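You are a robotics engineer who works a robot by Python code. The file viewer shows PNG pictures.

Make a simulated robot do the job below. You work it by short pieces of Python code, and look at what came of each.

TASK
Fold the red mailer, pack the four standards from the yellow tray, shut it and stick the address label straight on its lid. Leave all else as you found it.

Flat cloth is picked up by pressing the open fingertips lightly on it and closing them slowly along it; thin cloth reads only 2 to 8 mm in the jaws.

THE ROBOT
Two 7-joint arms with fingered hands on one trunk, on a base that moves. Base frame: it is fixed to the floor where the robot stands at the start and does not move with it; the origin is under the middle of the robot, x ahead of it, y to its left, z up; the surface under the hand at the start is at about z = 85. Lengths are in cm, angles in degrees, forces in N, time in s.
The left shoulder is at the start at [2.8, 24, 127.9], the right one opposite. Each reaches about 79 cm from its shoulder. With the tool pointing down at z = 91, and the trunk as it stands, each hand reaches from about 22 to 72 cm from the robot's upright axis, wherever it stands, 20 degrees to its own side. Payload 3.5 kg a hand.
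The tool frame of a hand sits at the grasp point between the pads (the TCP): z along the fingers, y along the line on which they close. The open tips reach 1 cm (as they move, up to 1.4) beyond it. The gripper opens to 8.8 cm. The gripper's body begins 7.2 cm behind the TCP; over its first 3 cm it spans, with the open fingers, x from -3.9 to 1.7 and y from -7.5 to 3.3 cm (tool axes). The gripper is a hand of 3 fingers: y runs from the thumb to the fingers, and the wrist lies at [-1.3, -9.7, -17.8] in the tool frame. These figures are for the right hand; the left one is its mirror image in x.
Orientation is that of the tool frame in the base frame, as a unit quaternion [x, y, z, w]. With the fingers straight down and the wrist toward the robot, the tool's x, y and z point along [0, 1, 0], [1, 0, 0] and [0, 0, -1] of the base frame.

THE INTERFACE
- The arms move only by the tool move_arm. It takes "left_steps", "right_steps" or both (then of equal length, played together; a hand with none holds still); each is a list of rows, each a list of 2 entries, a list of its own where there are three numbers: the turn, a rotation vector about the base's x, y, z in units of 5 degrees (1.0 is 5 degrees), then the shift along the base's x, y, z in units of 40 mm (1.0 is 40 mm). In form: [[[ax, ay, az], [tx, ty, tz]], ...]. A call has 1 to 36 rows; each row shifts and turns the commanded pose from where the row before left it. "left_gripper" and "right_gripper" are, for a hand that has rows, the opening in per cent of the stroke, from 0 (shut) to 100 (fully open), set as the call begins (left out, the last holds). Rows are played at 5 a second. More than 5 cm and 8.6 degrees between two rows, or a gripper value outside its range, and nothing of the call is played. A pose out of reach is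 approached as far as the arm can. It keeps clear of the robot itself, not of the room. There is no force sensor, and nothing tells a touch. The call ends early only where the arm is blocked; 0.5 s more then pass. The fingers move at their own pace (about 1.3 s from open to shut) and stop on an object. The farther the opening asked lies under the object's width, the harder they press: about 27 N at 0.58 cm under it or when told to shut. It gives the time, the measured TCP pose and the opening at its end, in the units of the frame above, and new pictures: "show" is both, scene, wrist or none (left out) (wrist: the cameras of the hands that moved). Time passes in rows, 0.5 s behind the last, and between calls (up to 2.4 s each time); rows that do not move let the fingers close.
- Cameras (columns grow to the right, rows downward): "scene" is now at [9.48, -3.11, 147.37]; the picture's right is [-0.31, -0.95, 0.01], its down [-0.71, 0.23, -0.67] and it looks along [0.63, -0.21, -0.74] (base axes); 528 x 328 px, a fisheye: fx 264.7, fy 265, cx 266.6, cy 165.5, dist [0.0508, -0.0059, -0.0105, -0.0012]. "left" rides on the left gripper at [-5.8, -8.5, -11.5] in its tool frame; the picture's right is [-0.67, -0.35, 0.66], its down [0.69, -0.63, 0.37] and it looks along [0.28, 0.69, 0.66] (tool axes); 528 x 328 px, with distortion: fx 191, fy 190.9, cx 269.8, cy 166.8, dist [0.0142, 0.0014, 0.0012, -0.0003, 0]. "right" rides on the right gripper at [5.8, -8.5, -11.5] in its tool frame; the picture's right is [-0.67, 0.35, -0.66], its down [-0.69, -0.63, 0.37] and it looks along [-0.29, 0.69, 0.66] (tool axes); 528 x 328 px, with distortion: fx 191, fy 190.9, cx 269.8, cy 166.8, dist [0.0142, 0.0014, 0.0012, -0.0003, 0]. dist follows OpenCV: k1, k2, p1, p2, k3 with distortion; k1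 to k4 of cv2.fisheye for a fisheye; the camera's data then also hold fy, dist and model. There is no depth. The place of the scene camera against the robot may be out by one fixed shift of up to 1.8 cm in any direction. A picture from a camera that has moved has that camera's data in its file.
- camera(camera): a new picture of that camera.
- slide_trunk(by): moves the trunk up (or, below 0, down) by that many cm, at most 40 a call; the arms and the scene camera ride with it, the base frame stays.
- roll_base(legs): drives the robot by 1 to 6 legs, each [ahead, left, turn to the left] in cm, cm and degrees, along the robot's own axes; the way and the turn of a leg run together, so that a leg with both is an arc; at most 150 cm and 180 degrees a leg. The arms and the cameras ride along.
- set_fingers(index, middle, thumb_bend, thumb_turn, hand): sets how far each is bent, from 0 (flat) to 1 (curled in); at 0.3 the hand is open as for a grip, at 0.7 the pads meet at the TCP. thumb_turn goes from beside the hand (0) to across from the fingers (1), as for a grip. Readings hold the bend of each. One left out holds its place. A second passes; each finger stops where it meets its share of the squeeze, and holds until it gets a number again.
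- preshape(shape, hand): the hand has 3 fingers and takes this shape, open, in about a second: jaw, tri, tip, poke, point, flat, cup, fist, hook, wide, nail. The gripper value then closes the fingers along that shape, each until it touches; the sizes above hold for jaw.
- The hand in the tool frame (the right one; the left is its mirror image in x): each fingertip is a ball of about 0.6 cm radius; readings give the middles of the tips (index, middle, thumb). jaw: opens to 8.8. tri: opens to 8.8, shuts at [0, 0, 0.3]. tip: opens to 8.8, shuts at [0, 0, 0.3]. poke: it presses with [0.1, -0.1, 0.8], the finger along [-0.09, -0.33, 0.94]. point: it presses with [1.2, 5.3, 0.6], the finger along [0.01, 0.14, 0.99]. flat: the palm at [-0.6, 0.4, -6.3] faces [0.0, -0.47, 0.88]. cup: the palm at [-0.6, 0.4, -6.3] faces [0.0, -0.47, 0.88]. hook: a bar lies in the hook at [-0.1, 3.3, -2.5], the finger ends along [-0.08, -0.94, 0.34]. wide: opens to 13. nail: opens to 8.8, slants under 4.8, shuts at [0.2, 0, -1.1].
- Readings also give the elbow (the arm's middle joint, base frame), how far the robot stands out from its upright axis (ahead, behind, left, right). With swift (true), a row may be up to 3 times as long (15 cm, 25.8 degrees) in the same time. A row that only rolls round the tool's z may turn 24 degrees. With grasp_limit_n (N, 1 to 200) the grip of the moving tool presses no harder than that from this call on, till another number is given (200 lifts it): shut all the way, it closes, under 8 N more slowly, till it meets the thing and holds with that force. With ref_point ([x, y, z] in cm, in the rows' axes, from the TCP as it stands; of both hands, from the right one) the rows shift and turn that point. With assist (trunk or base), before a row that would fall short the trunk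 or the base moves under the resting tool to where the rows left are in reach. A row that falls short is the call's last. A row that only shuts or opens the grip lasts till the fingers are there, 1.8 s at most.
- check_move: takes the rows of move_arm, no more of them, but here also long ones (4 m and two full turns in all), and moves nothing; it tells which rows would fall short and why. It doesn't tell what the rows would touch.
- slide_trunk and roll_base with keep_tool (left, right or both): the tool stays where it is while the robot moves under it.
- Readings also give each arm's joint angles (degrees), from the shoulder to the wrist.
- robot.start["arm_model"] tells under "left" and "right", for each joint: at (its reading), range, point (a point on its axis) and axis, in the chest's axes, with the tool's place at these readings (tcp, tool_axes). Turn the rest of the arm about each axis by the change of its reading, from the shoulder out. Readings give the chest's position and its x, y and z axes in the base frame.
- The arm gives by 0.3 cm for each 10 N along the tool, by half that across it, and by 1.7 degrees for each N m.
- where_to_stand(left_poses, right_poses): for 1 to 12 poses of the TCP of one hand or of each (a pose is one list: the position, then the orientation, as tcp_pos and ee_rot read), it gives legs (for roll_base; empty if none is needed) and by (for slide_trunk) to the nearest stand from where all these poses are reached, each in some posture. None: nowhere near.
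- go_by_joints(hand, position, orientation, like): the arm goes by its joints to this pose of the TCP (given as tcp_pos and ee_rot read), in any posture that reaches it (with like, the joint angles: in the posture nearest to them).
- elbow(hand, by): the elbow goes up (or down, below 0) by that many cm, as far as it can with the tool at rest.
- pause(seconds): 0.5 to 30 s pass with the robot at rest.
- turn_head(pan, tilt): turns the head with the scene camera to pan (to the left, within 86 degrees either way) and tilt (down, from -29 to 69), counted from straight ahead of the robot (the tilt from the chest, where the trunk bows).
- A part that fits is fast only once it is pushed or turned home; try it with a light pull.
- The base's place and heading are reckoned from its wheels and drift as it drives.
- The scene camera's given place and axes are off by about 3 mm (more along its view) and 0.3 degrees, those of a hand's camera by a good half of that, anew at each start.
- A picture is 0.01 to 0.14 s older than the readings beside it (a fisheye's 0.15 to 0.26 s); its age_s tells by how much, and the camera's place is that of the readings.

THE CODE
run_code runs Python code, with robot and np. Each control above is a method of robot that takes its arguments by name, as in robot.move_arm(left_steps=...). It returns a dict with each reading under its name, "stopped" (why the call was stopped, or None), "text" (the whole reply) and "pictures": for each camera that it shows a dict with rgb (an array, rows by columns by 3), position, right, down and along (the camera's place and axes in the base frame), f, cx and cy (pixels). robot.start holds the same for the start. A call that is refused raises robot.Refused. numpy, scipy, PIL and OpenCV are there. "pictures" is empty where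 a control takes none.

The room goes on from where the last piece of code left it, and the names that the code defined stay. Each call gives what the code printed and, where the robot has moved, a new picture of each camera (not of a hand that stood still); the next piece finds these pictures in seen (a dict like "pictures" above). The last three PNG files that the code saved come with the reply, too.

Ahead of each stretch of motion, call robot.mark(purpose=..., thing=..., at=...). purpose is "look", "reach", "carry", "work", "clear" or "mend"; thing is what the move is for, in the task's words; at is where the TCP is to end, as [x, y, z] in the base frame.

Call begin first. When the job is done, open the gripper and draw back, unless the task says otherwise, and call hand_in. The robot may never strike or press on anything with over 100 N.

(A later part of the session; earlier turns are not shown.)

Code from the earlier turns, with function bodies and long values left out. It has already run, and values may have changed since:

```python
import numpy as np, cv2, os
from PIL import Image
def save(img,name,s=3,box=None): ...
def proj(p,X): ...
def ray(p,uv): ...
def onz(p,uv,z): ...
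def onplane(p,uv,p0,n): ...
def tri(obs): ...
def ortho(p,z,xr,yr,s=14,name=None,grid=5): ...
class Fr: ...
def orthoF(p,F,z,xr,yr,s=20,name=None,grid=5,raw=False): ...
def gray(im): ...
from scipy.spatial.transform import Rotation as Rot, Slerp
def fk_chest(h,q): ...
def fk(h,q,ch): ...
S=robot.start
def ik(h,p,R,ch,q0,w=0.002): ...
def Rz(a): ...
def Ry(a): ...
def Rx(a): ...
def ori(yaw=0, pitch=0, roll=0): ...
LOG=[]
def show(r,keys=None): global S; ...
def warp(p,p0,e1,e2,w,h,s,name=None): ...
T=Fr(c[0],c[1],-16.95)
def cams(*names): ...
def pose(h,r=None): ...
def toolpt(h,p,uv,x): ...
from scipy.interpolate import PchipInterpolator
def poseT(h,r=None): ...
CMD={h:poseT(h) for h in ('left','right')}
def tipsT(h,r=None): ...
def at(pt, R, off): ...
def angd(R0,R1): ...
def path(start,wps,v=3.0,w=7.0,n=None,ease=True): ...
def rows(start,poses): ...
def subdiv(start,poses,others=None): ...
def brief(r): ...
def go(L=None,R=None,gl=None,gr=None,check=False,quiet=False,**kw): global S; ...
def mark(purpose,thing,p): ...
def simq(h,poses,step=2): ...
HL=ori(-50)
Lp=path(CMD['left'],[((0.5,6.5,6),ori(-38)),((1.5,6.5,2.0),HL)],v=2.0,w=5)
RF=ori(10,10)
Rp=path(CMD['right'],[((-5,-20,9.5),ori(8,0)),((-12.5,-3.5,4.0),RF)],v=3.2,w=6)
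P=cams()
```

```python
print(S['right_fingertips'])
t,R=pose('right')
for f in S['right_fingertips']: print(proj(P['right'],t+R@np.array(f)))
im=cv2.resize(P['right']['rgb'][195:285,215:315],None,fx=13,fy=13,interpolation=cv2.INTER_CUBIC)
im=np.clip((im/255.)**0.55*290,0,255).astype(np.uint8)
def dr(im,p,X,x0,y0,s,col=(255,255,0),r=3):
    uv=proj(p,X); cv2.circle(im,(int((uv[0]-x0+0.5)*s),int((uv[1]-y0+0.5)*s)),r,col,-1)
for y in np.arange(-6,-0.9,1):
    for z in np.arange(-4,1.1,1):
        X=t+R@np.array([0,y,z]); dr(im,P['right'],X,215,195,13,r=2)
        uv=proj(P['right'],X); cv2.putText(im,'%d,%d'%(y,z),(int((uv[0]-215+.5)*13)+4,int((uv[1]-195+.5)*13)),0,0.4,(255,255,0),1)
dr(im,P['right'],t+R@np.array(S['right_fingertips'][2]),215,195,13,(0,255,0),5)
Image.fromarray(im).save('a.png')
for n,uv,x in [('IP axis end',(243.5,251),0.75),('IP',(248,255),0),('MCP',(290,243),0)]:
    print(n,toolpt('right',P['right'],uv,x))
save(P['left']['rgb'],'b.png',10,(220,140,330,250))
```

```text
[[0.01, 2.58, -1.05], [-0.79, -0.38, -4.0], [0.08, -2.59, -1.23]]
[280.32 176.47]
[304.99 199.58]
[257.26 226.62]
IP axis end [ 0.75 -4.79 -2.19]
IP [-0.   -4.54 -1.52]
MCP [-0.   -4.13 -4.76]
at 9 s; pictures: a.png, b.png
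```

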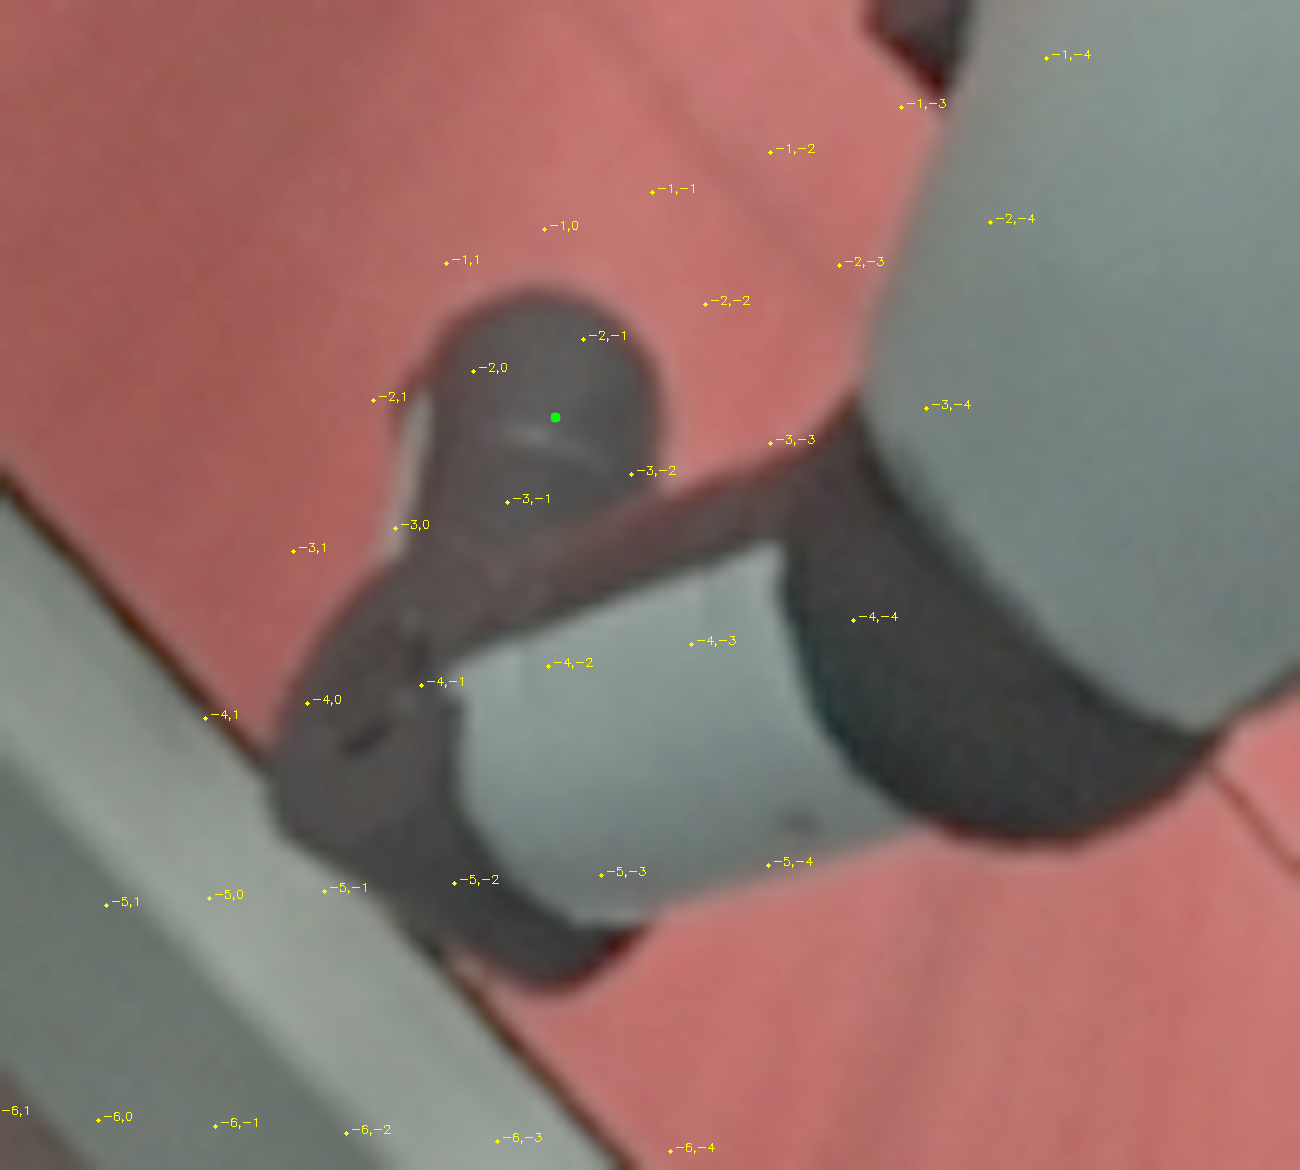

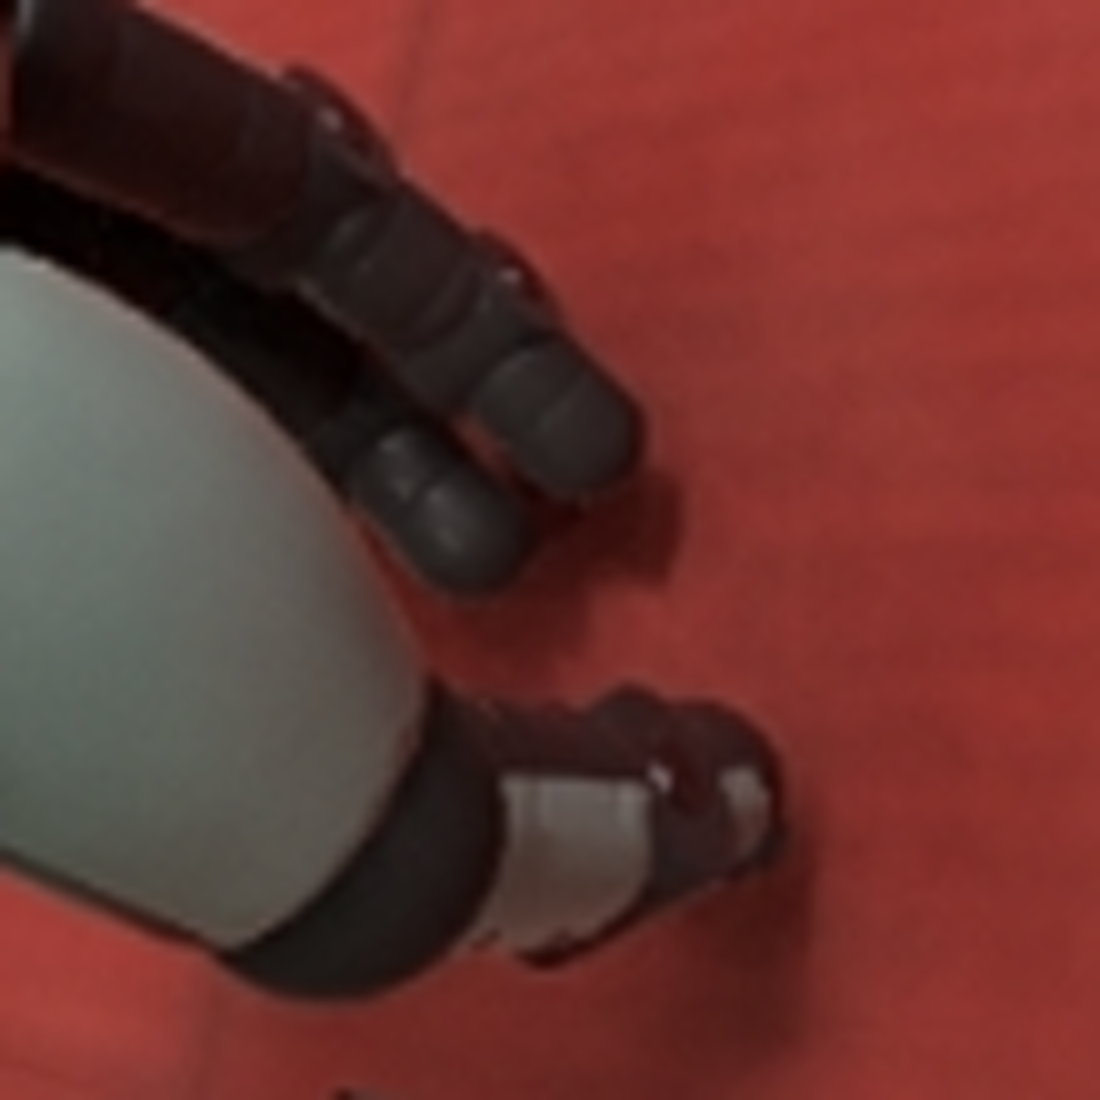

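```python
TH=np.array(S['right_fingertips'][2])
RF=ori(5,2)
Lp=path(CMD['left'],[((1.5,6.5,0.55),HL)],n=6)
Rp=path(CMD['right'],[at((-15.5,-4,2.0),RF,TH),at((-15.5,-4,0.5),RF,TH)],n=7)
go(Lp,Rp,check=True)
mark('reach','red mailer front wall',Rp[-1][0])
go(Lp,Rp)
print(S['right_fingertips'],S['left_fingertips'])
P=cams()
save(P['right']['rgb'],'b.png',9,(180,170,330,300))
save(P['left']['rgb'],'c.png',10,(220,140,330,250))
```

```text
left 7 rows; max step 0.3 cm 0.0 deg
right 7 rows; max step 0.9 cm 2.5 deg
every row is in reach
left fingertips at the last pose, as now bent (base frame): [[56.5, -28.0, 85.4], [57.8, -27.5, 85.4], [55.6, -24.7, 85.4]]
right fingertips at the last pose, as now bent (base frame): [[41.9, -32.5, 85.6], [38.8, -32.6, 88.5], [36.8, -31.4, 85.6]]
t 10.7 stopped: None
left tcp [1.47 6.35 1.25] err [-0.03 -0.15  0.7 ] ang 0.3 gap 2.32 q [ 35.  23. -27. 106.  68. -95.  25.]
    tips [[2.11, 4.85, 0.97], [3.26, 5.64, 0.98], [0.3, 7.79, 1.06]] bend [0.61, 0.6, 0.59, 1.0]
right tcp [-13.13  -4.    -0.26] err [-0.26 -0.15  0.38] ang 0.4 gap 4.02 q [  35.   28.  -65.  133.   48. -132.  122.]
    tips [[-10.7, -3.67, 0.93], [-13.61, -4.84, 3.72], [-15.77, -4.15, 0.86]] bend [0.61, 0.93, 0.39, 1.0]
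[[0.12, 2.5, -1.09], [-0.79, -0.38, -4.0], [0.08, -2.59, -1.23]] [[-0.48, 1.56, 0.28], [0.91, 1.69, 0.27], [0.03, -1.86, 0.19]]
at 11 s; pictures: scene, right, left, b.png, c.png
```

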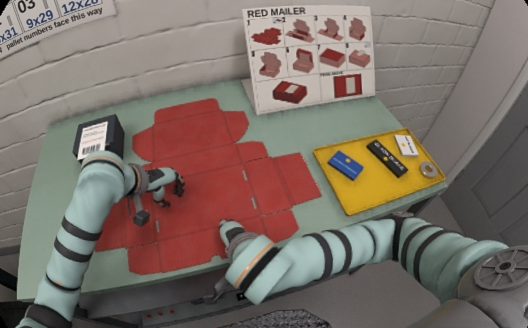

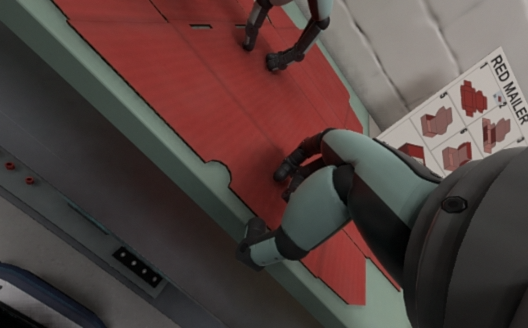

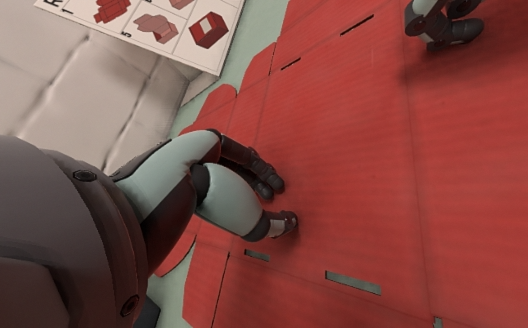

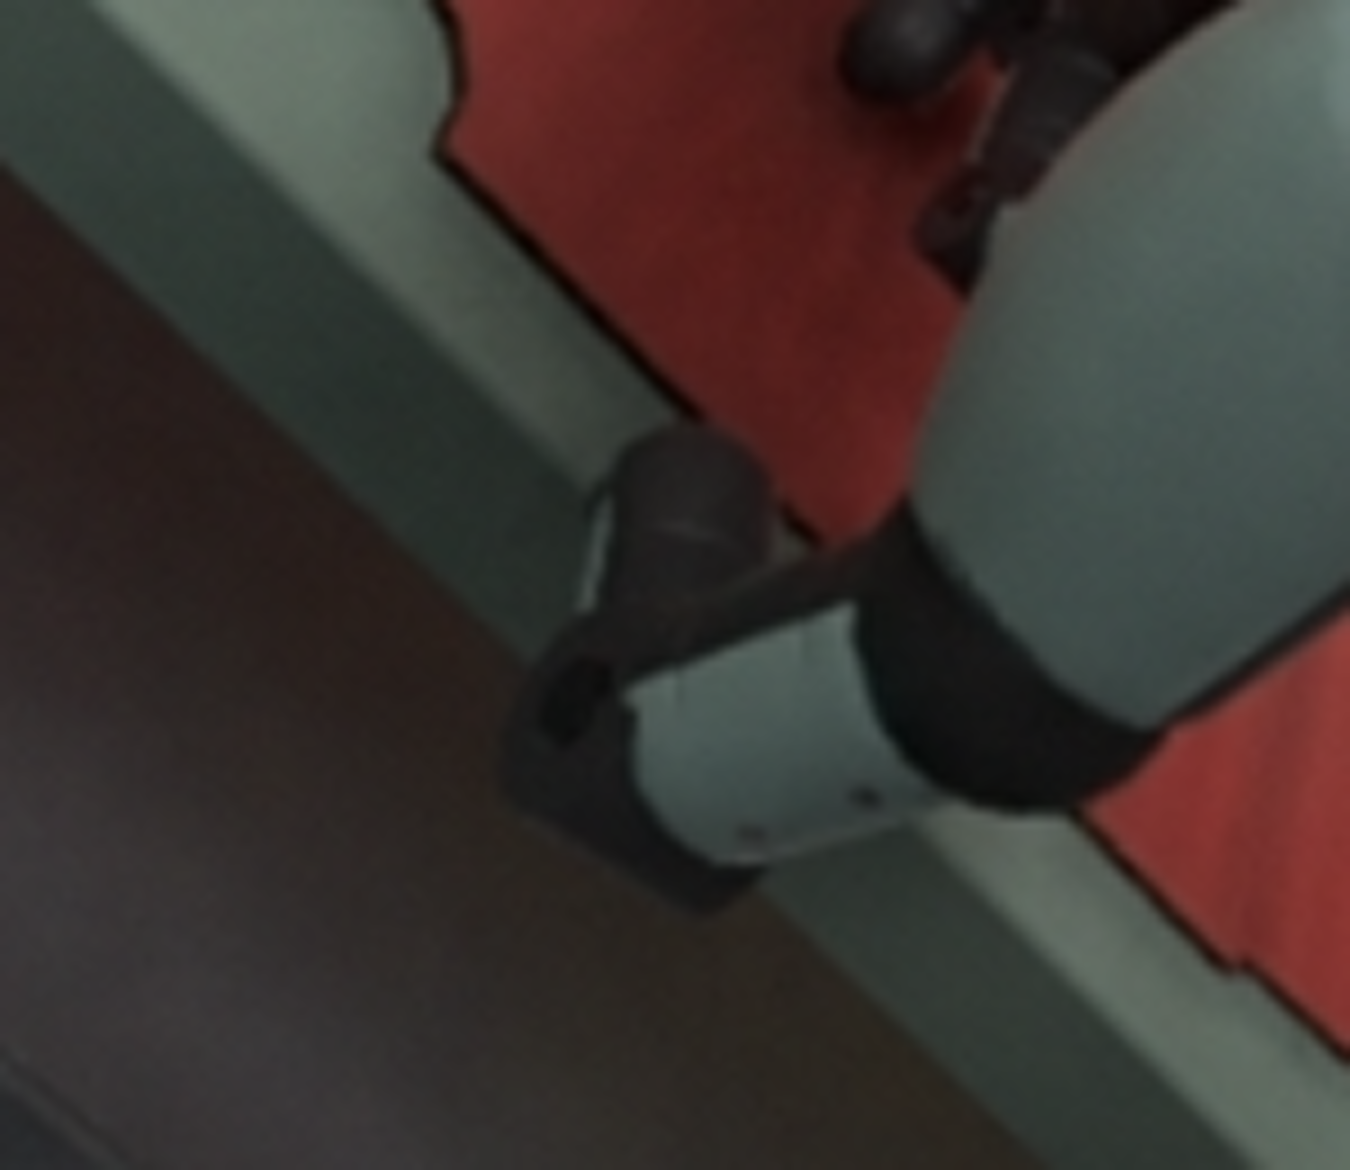

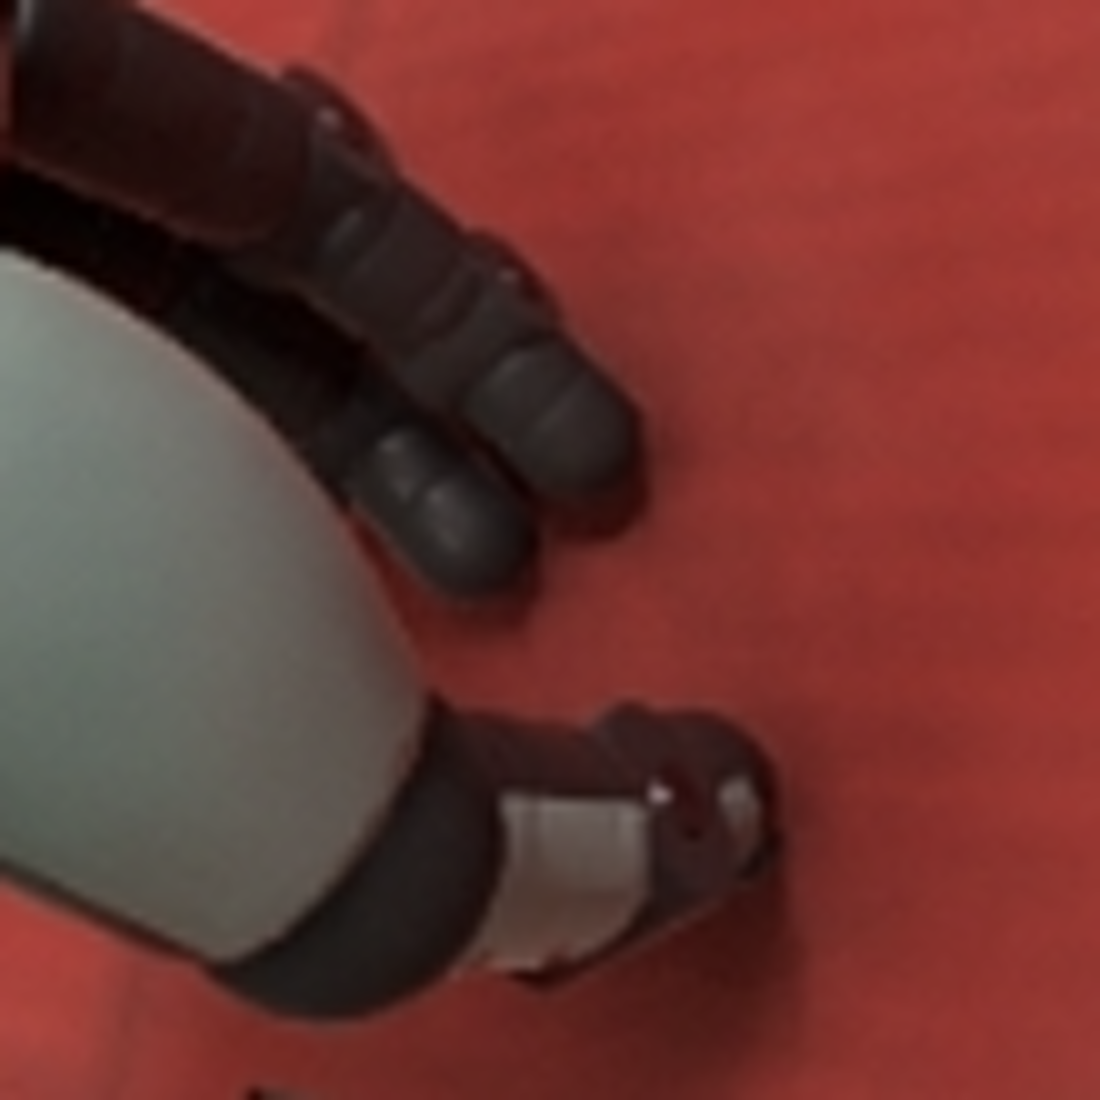

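```python
def zoom(p,X,half=40,s=10,name='a.png',gam=0.7,pts=None):
    uv=proj(p,T.w(X)); x0=int(np.clip(uv[0]-half*1.3,0,528-2.6*half)); y0=int(np.clip(uv[1]-half,0,328-2*half))
    im=cv2.resize(p['rgb'][y0:y0+2*half,x0:x0+int(2.6*half)],None,fx=s,fy=s,interpolation=cv2.INTER_CUBIC)
    im=np.clip((im/255.)**gam*265,0,255).astype(np.uint8)
    for q in (pts if pts is not None else []): dr(im,p,T.w(q),x0,y0,s,(0,255,0),3)
    if name: Image.fromarray(im).save(name)
    return im
tp=tipsT('right'); print(proj(P['left'],T.w(tp)))
zoom(P['left'],tp[0],45,11,'a.png',0.6,tp)
zoom(P['right'],tipsT('left')[0],45,11,'b.png',0.6,tipsT('left'))
```

```text
[[ 475.46   27.49]
 [ 597.75 -111.81]
 [ 685.81  -70.92]]
at 11 s; pictures: a.png, b.png
```

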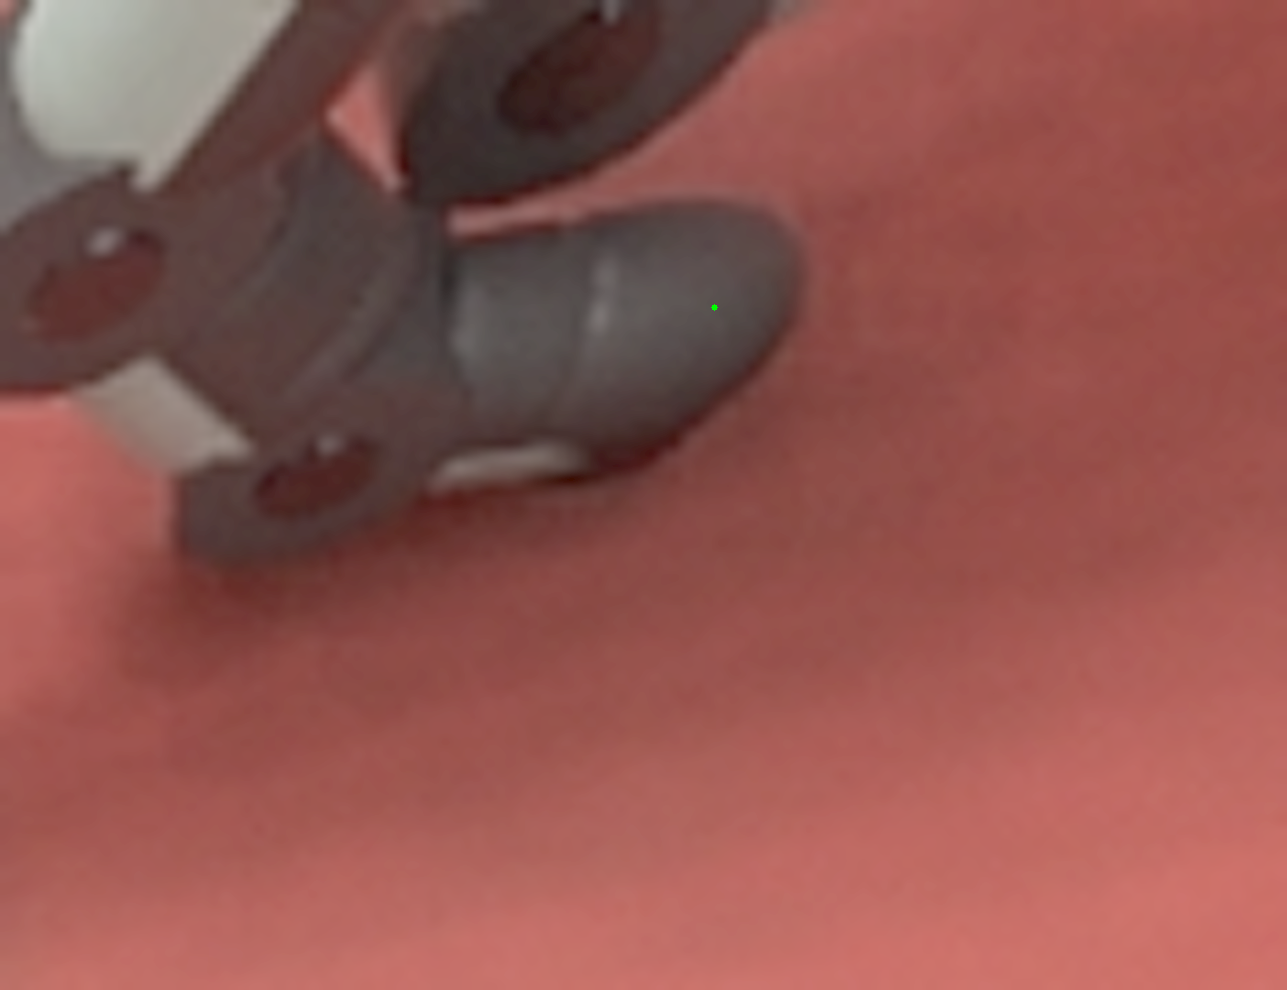

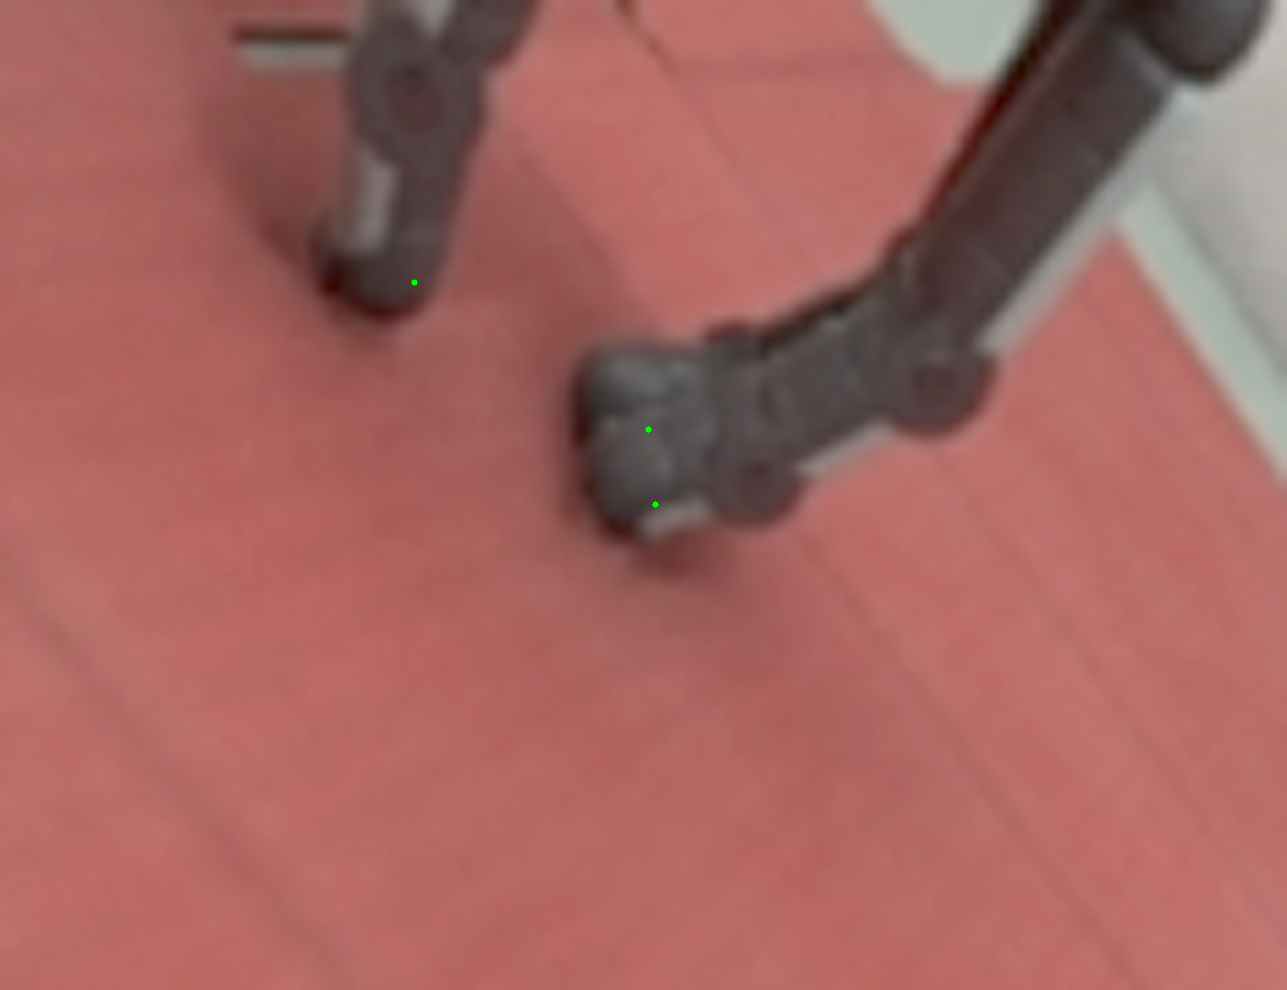

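```python
RF=ori(3,9)
Rp=path(CMD['right'],[at((-15.3,-4,0.5),ori(4,7),TH),at((-14.7,-4,0.5),RF,TH)],n=6)
mark('work','red mailer front wall',Rp[-1][0])
go(None,Rp)
print(S['right_fingertips'])
P=cams('right')
save(P['right']['rgb'],'b.png',9,(180,170,330,300))
```

```text
t 12.2 stopped: None
left tcp [1.47 6.36 1.27] err [-0.03 -0.14  0.72] ang 0.4 gap 2.29 q [ 35.  23. -27. 105.  68. -95.  24.]
    tips [[2.11, 4.86, 0.99], [3.25, 5.65, 1.0], [0.2, 7.63, 1.05]] bend [0.6, 0.6, 0.59, 1.0]
right tcp [-12.41  -4.04  -0.16] err [-0.46 -0.1   0.15] ang 0.3 gap 4.02 q [  35.   28.  -69.  133.   38. -131.  124.]
    tips [[-9.96, -3.79, 1.25], [-13.37, -4.88, 3.73], [-15.26, -4.09, 0.63]] bend [0.59, 0.93, 0.39, 1.0]
[[0.11, 2.65, -1.01], [-0.79, -0.38, -4.0], [0.11, -2.69, -1.23]]
at 12 s; pictures: scene, right, b.png
```

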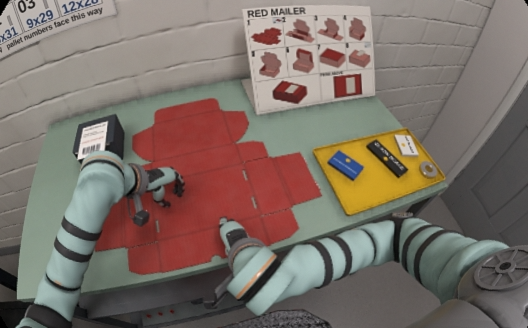

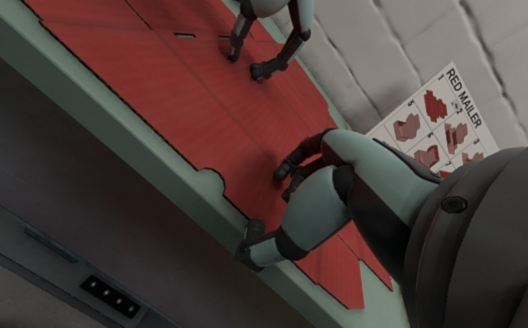

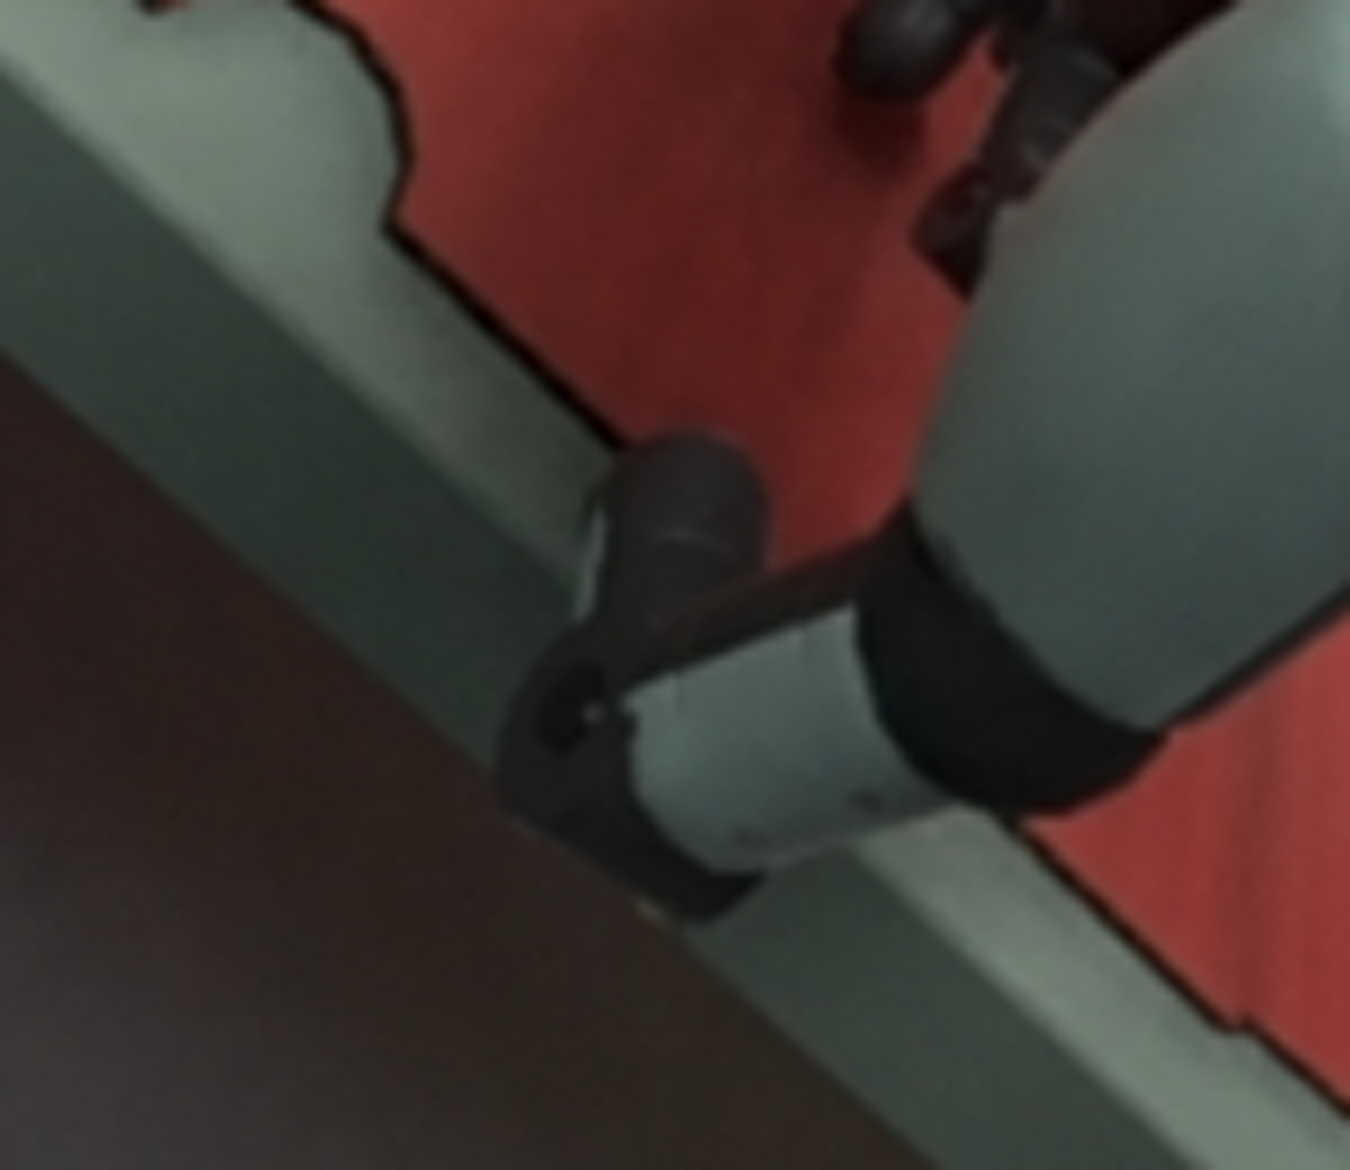

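```python
def fw(th,rad,v=-4,dn=0.4,c=(-7.5,0.1)):
    a=np.radians(th); return np.array([c[0]-rad*np.cos(a)+dn*0,v,c[1]+rad*np.sin(a)+dn])
Rp=[at(fw(th,7.2),RF,TH) for th in (3,8,14,20)]
mark('work','red mailer front wall',Rp[-1][0])
go(None,Rp)
print(S['right_fingertips'])
P=cams('right','left')
save(P['right']['rgb'],'b.png',9,(180,170,330,300))
```

```text
t 13.5 stopped: None
left tcp [1.45 6.36 1.28] err [-0.05 -0.14  0.73] ang 0.4 gap 2.28 q [ 35.  23. -27. 106.  68. -95.  25.]
    tips [[2.24, 4.56, 0.98], [3.23, 5.66, 1.0], [0.23, 7.64, 1.0]] bend [0.6, 0.6, 0.6, 1.0]
right tcp [-11.74  -3.88   2.33] err [-0.22  0.06  0.18] ang 0.3 gap 4.08 q [  35.   26.  -64.  135.   43. -136.  123.]
    tips [[-9.3, -3.63, 3.75], [-12.71, -4.72, 6.22], [-14.61, -3.99, 3.07]] bend [0.59, 0.93, 0.39, 1.0]
[[0.11, 2.65, -1.01], [-0.79, -0.38, -4.0], [0.05, -2.72, -1.19]]
at 13 s; pictures: scene, right, b.png
```

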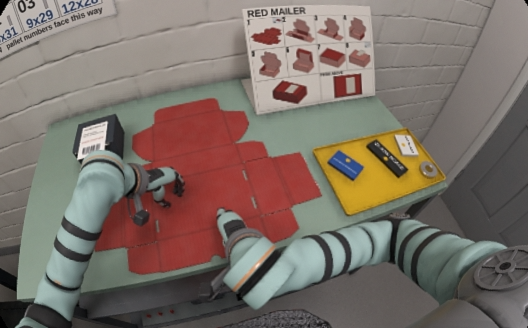

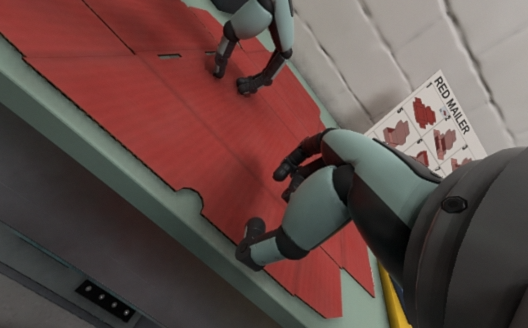

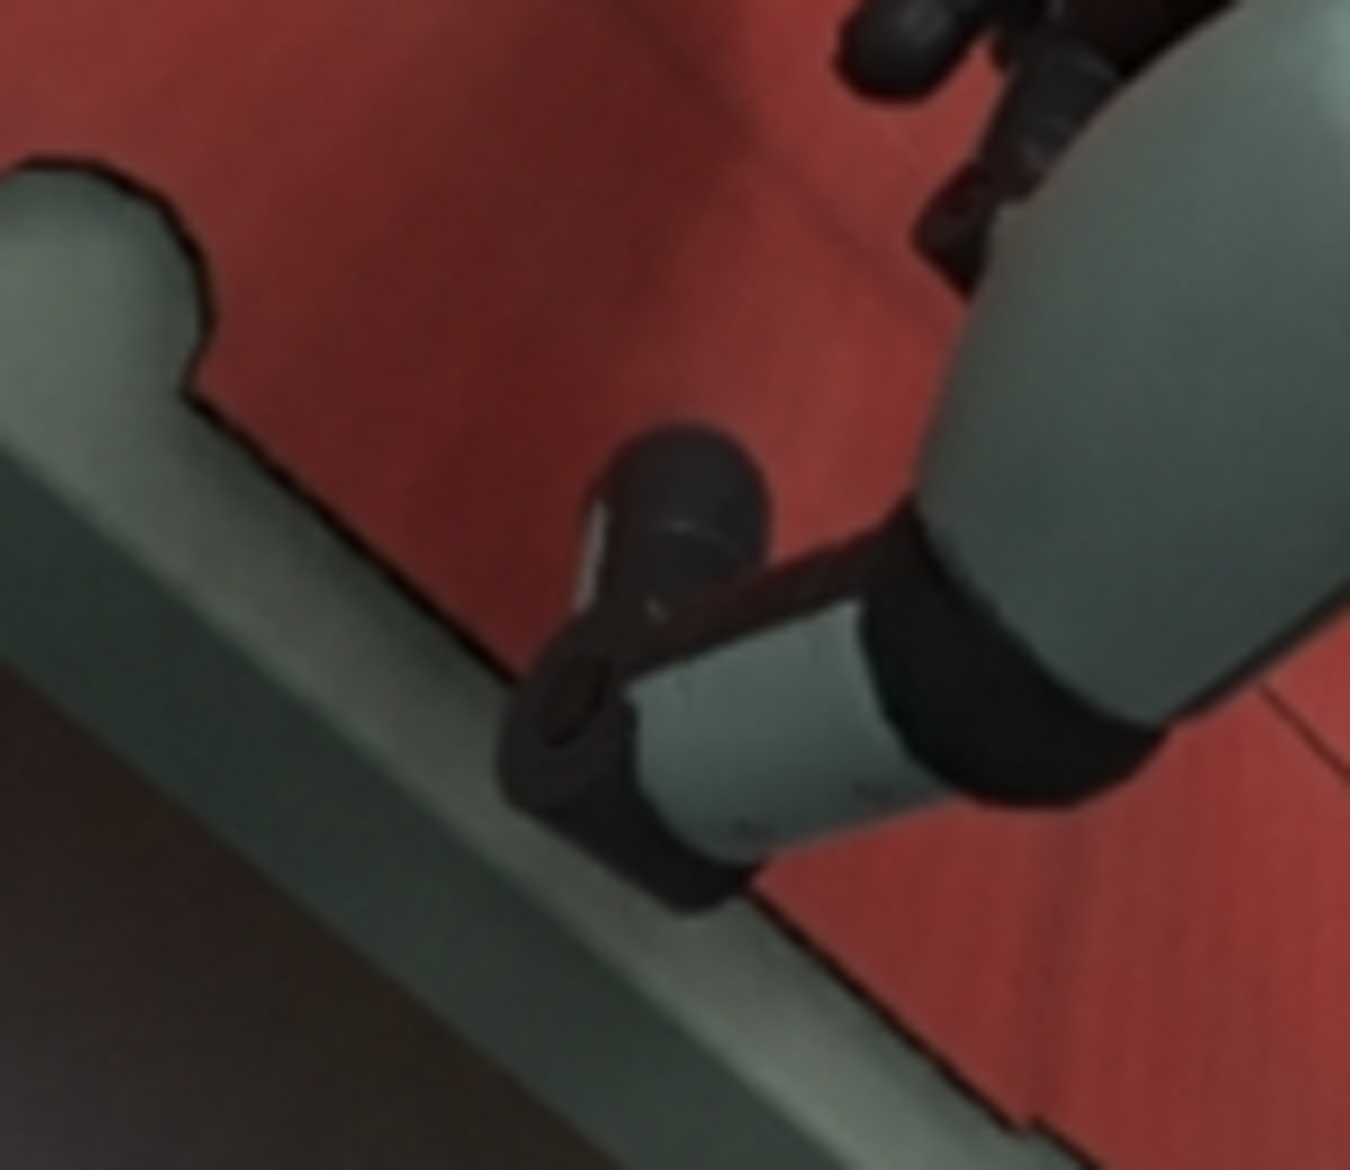

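```python
RF=ori(0,1)
tgt=at((-14.25,-4,0.5),RF,TH)
mark('mend','red mailer front wall',tgt[0])
r=robot.set_fingers(index=0.9,hand='right'); S=r; print(r['right_fingertips'],r['right_bend'])
Rp=path(CMD['right'],[at((-15.2,-4,1.6),RF,TH),at((-15.25,-4,0.5),RF,TH)],n=4)+[at((u,-4,0.5),RF,TH) for u in (-15.1,-14.8,-14.5,-14.25)]
go(None,Rp)
print(S['right_fingertips'])
P=cams('right')
save(P['right']['rgb'],'b.png',9,(180,170,330,300))
orthoF(P['right'],T,0.15,(-18,0),(-15,15),40,'c.png',grid=1)
```

```text
[[0.49, -0.79, -2.7], [-0.79, -0.38, -4.0], [0.03, -2.71, -1.1]] [0.86, 0.93, 0.39, 1.0]
t 16.9 stopped: None
left tcp [1.33 6.37 1.28] err [-0.17 -0.13  0.73] ang 0.3 gap 1.88 q [ 35.  22. -27. 105.  68. -95.  25.]
    tips [[2.05, 4.71, 0.88], [3.12, 5.67, 1.01], [0.33, 7.79, 0.99]] bend [0.59, 0.6, 0.62, 1.0]
right tcp [-12.    -4.    -0.42] err [-0.36  0.08  0.26] ang 0.3 gap 1.13 q [  33.   25.  -61.  130.   49. -135.  122.]
    tips [[-13.3, -3.66, 2.68], [-12.45, -4.78, 3.57], [-14.78, -4.05, 0.67]] bend [0.9, 0.93, 0.38, 1.0]
[[0.34, -1.24, -3.12], [-0.79, -0.38, -4.0], [-0.04, -2.76, -1.14]]
at 17 s; pictures: scene, right, left, b.png, c.png
```

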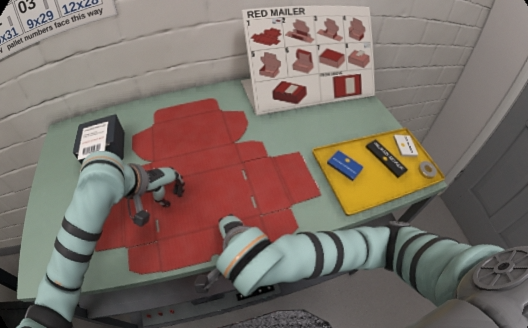

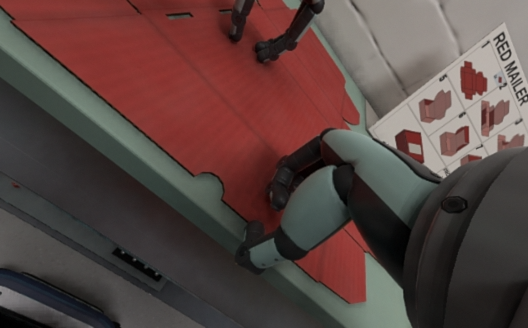

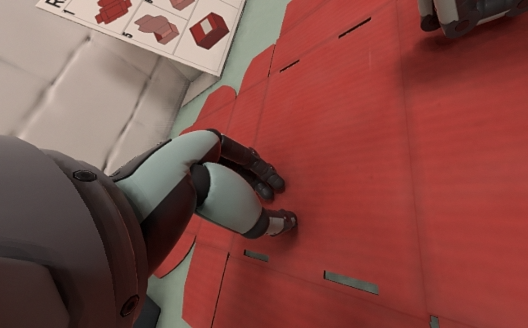

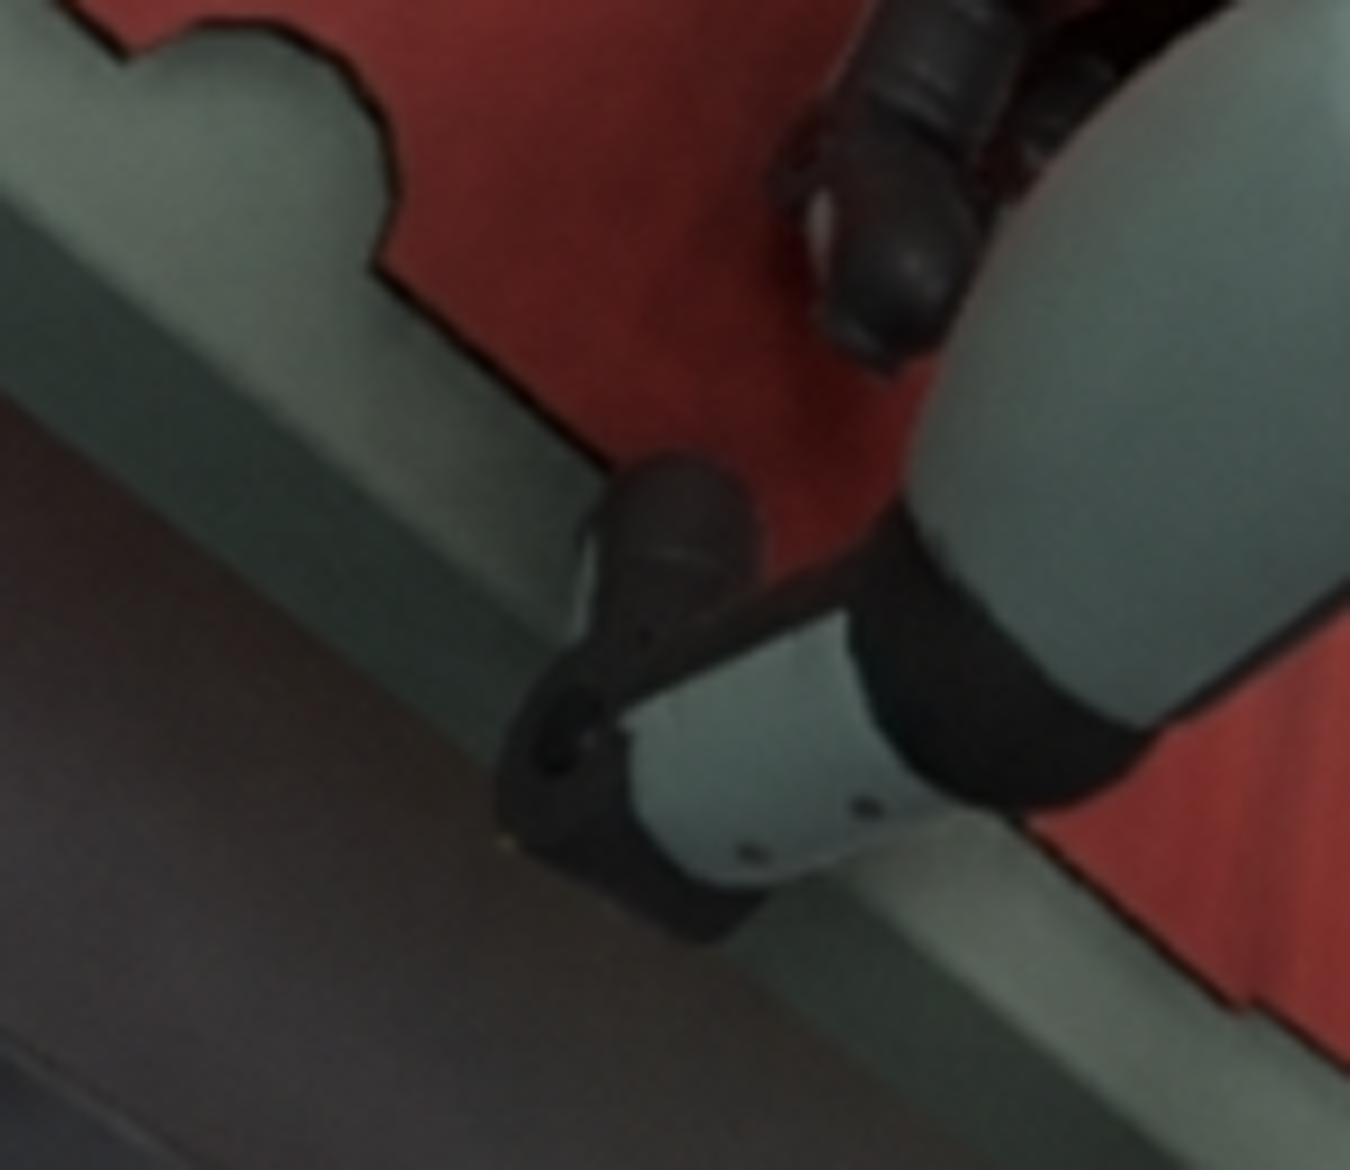

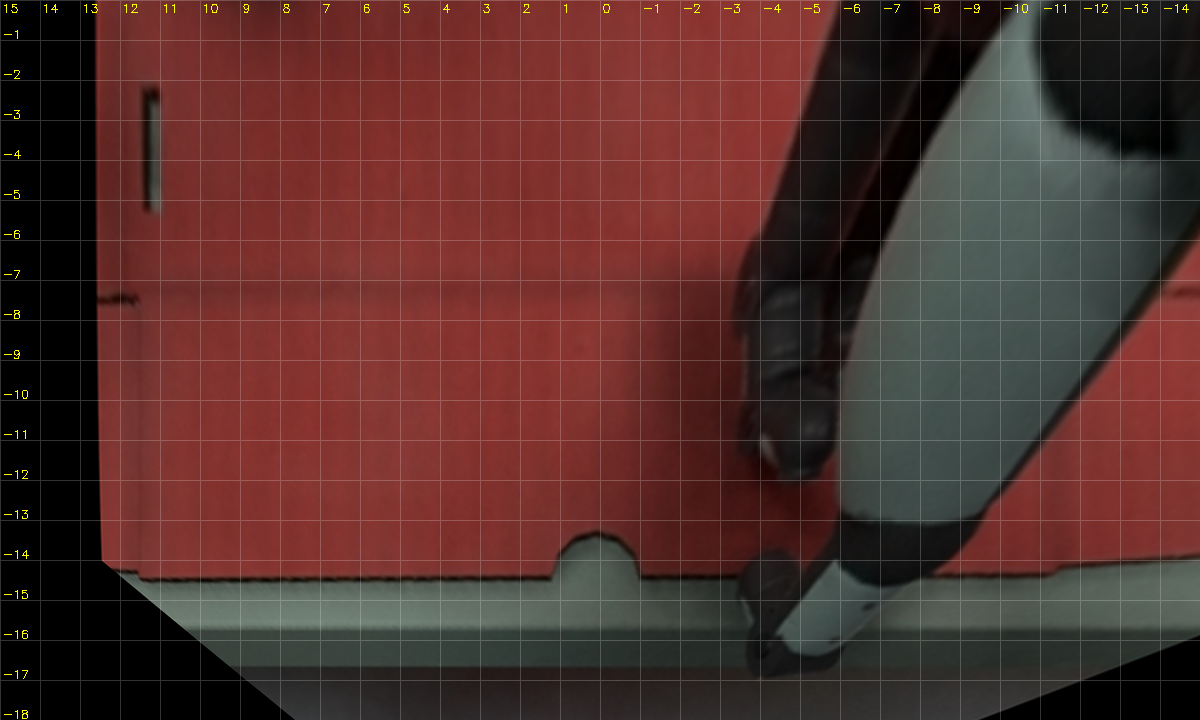

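```python
def fw(th,de,v=-4):
    a=np.radians(th); return np.array([-7.3-(7.1-de)*np.cos(a)-0.17,v,(7.1-de)*np.sin(a)+0.5])
Rp=[at(fw(th,de),RF,TH) for th,de in ((2,0.4),(6,0.45),(12,0.45),(20,0.48),(30,0.5))]
mark('work','red mailer front wall',Rp[-1][0])
go(None,Rp)
print(S['right_fingertips'])
P=cams('right','left')
save(P['right']['rgb'],'b.png',9,(180,170,330,300))
```

```text
t 18.4 stopped: None
left tcp [1.52 6.4  1.28] err [ 0.02 -0.1   0.73] ang 0.4 gap 2.25 q [ 35.  23. -27. 106.  68. -95.  25.]
    tips [[2.29, 4.73, 0.96], [3.3, 5.69, 1.0], [0.42, 7.73, 1.03]] bend [0.59, 0.6, 0.6, 1.0]
right tcp [-10.85  -4.23   2.62] err [-0.27 -0.15  0.  ] ang 0.4 gap 1.25 q [  33.   21.  -55.  132.   56. -145.  123.]
    tips [[-12.16, -3.89, 5.71], [-11.31, -5.02, 6.61], [-13.75, -4.28, 3.52]] bend [0.9, 0.93, 0.38, 1.0]
[[0.34, -1.24, -3.12], [-0.79, -0.38, -4.0], [-0.04, -2.88, -0.96]]
at 18 s; pictures: scene, right, left, b.png
```

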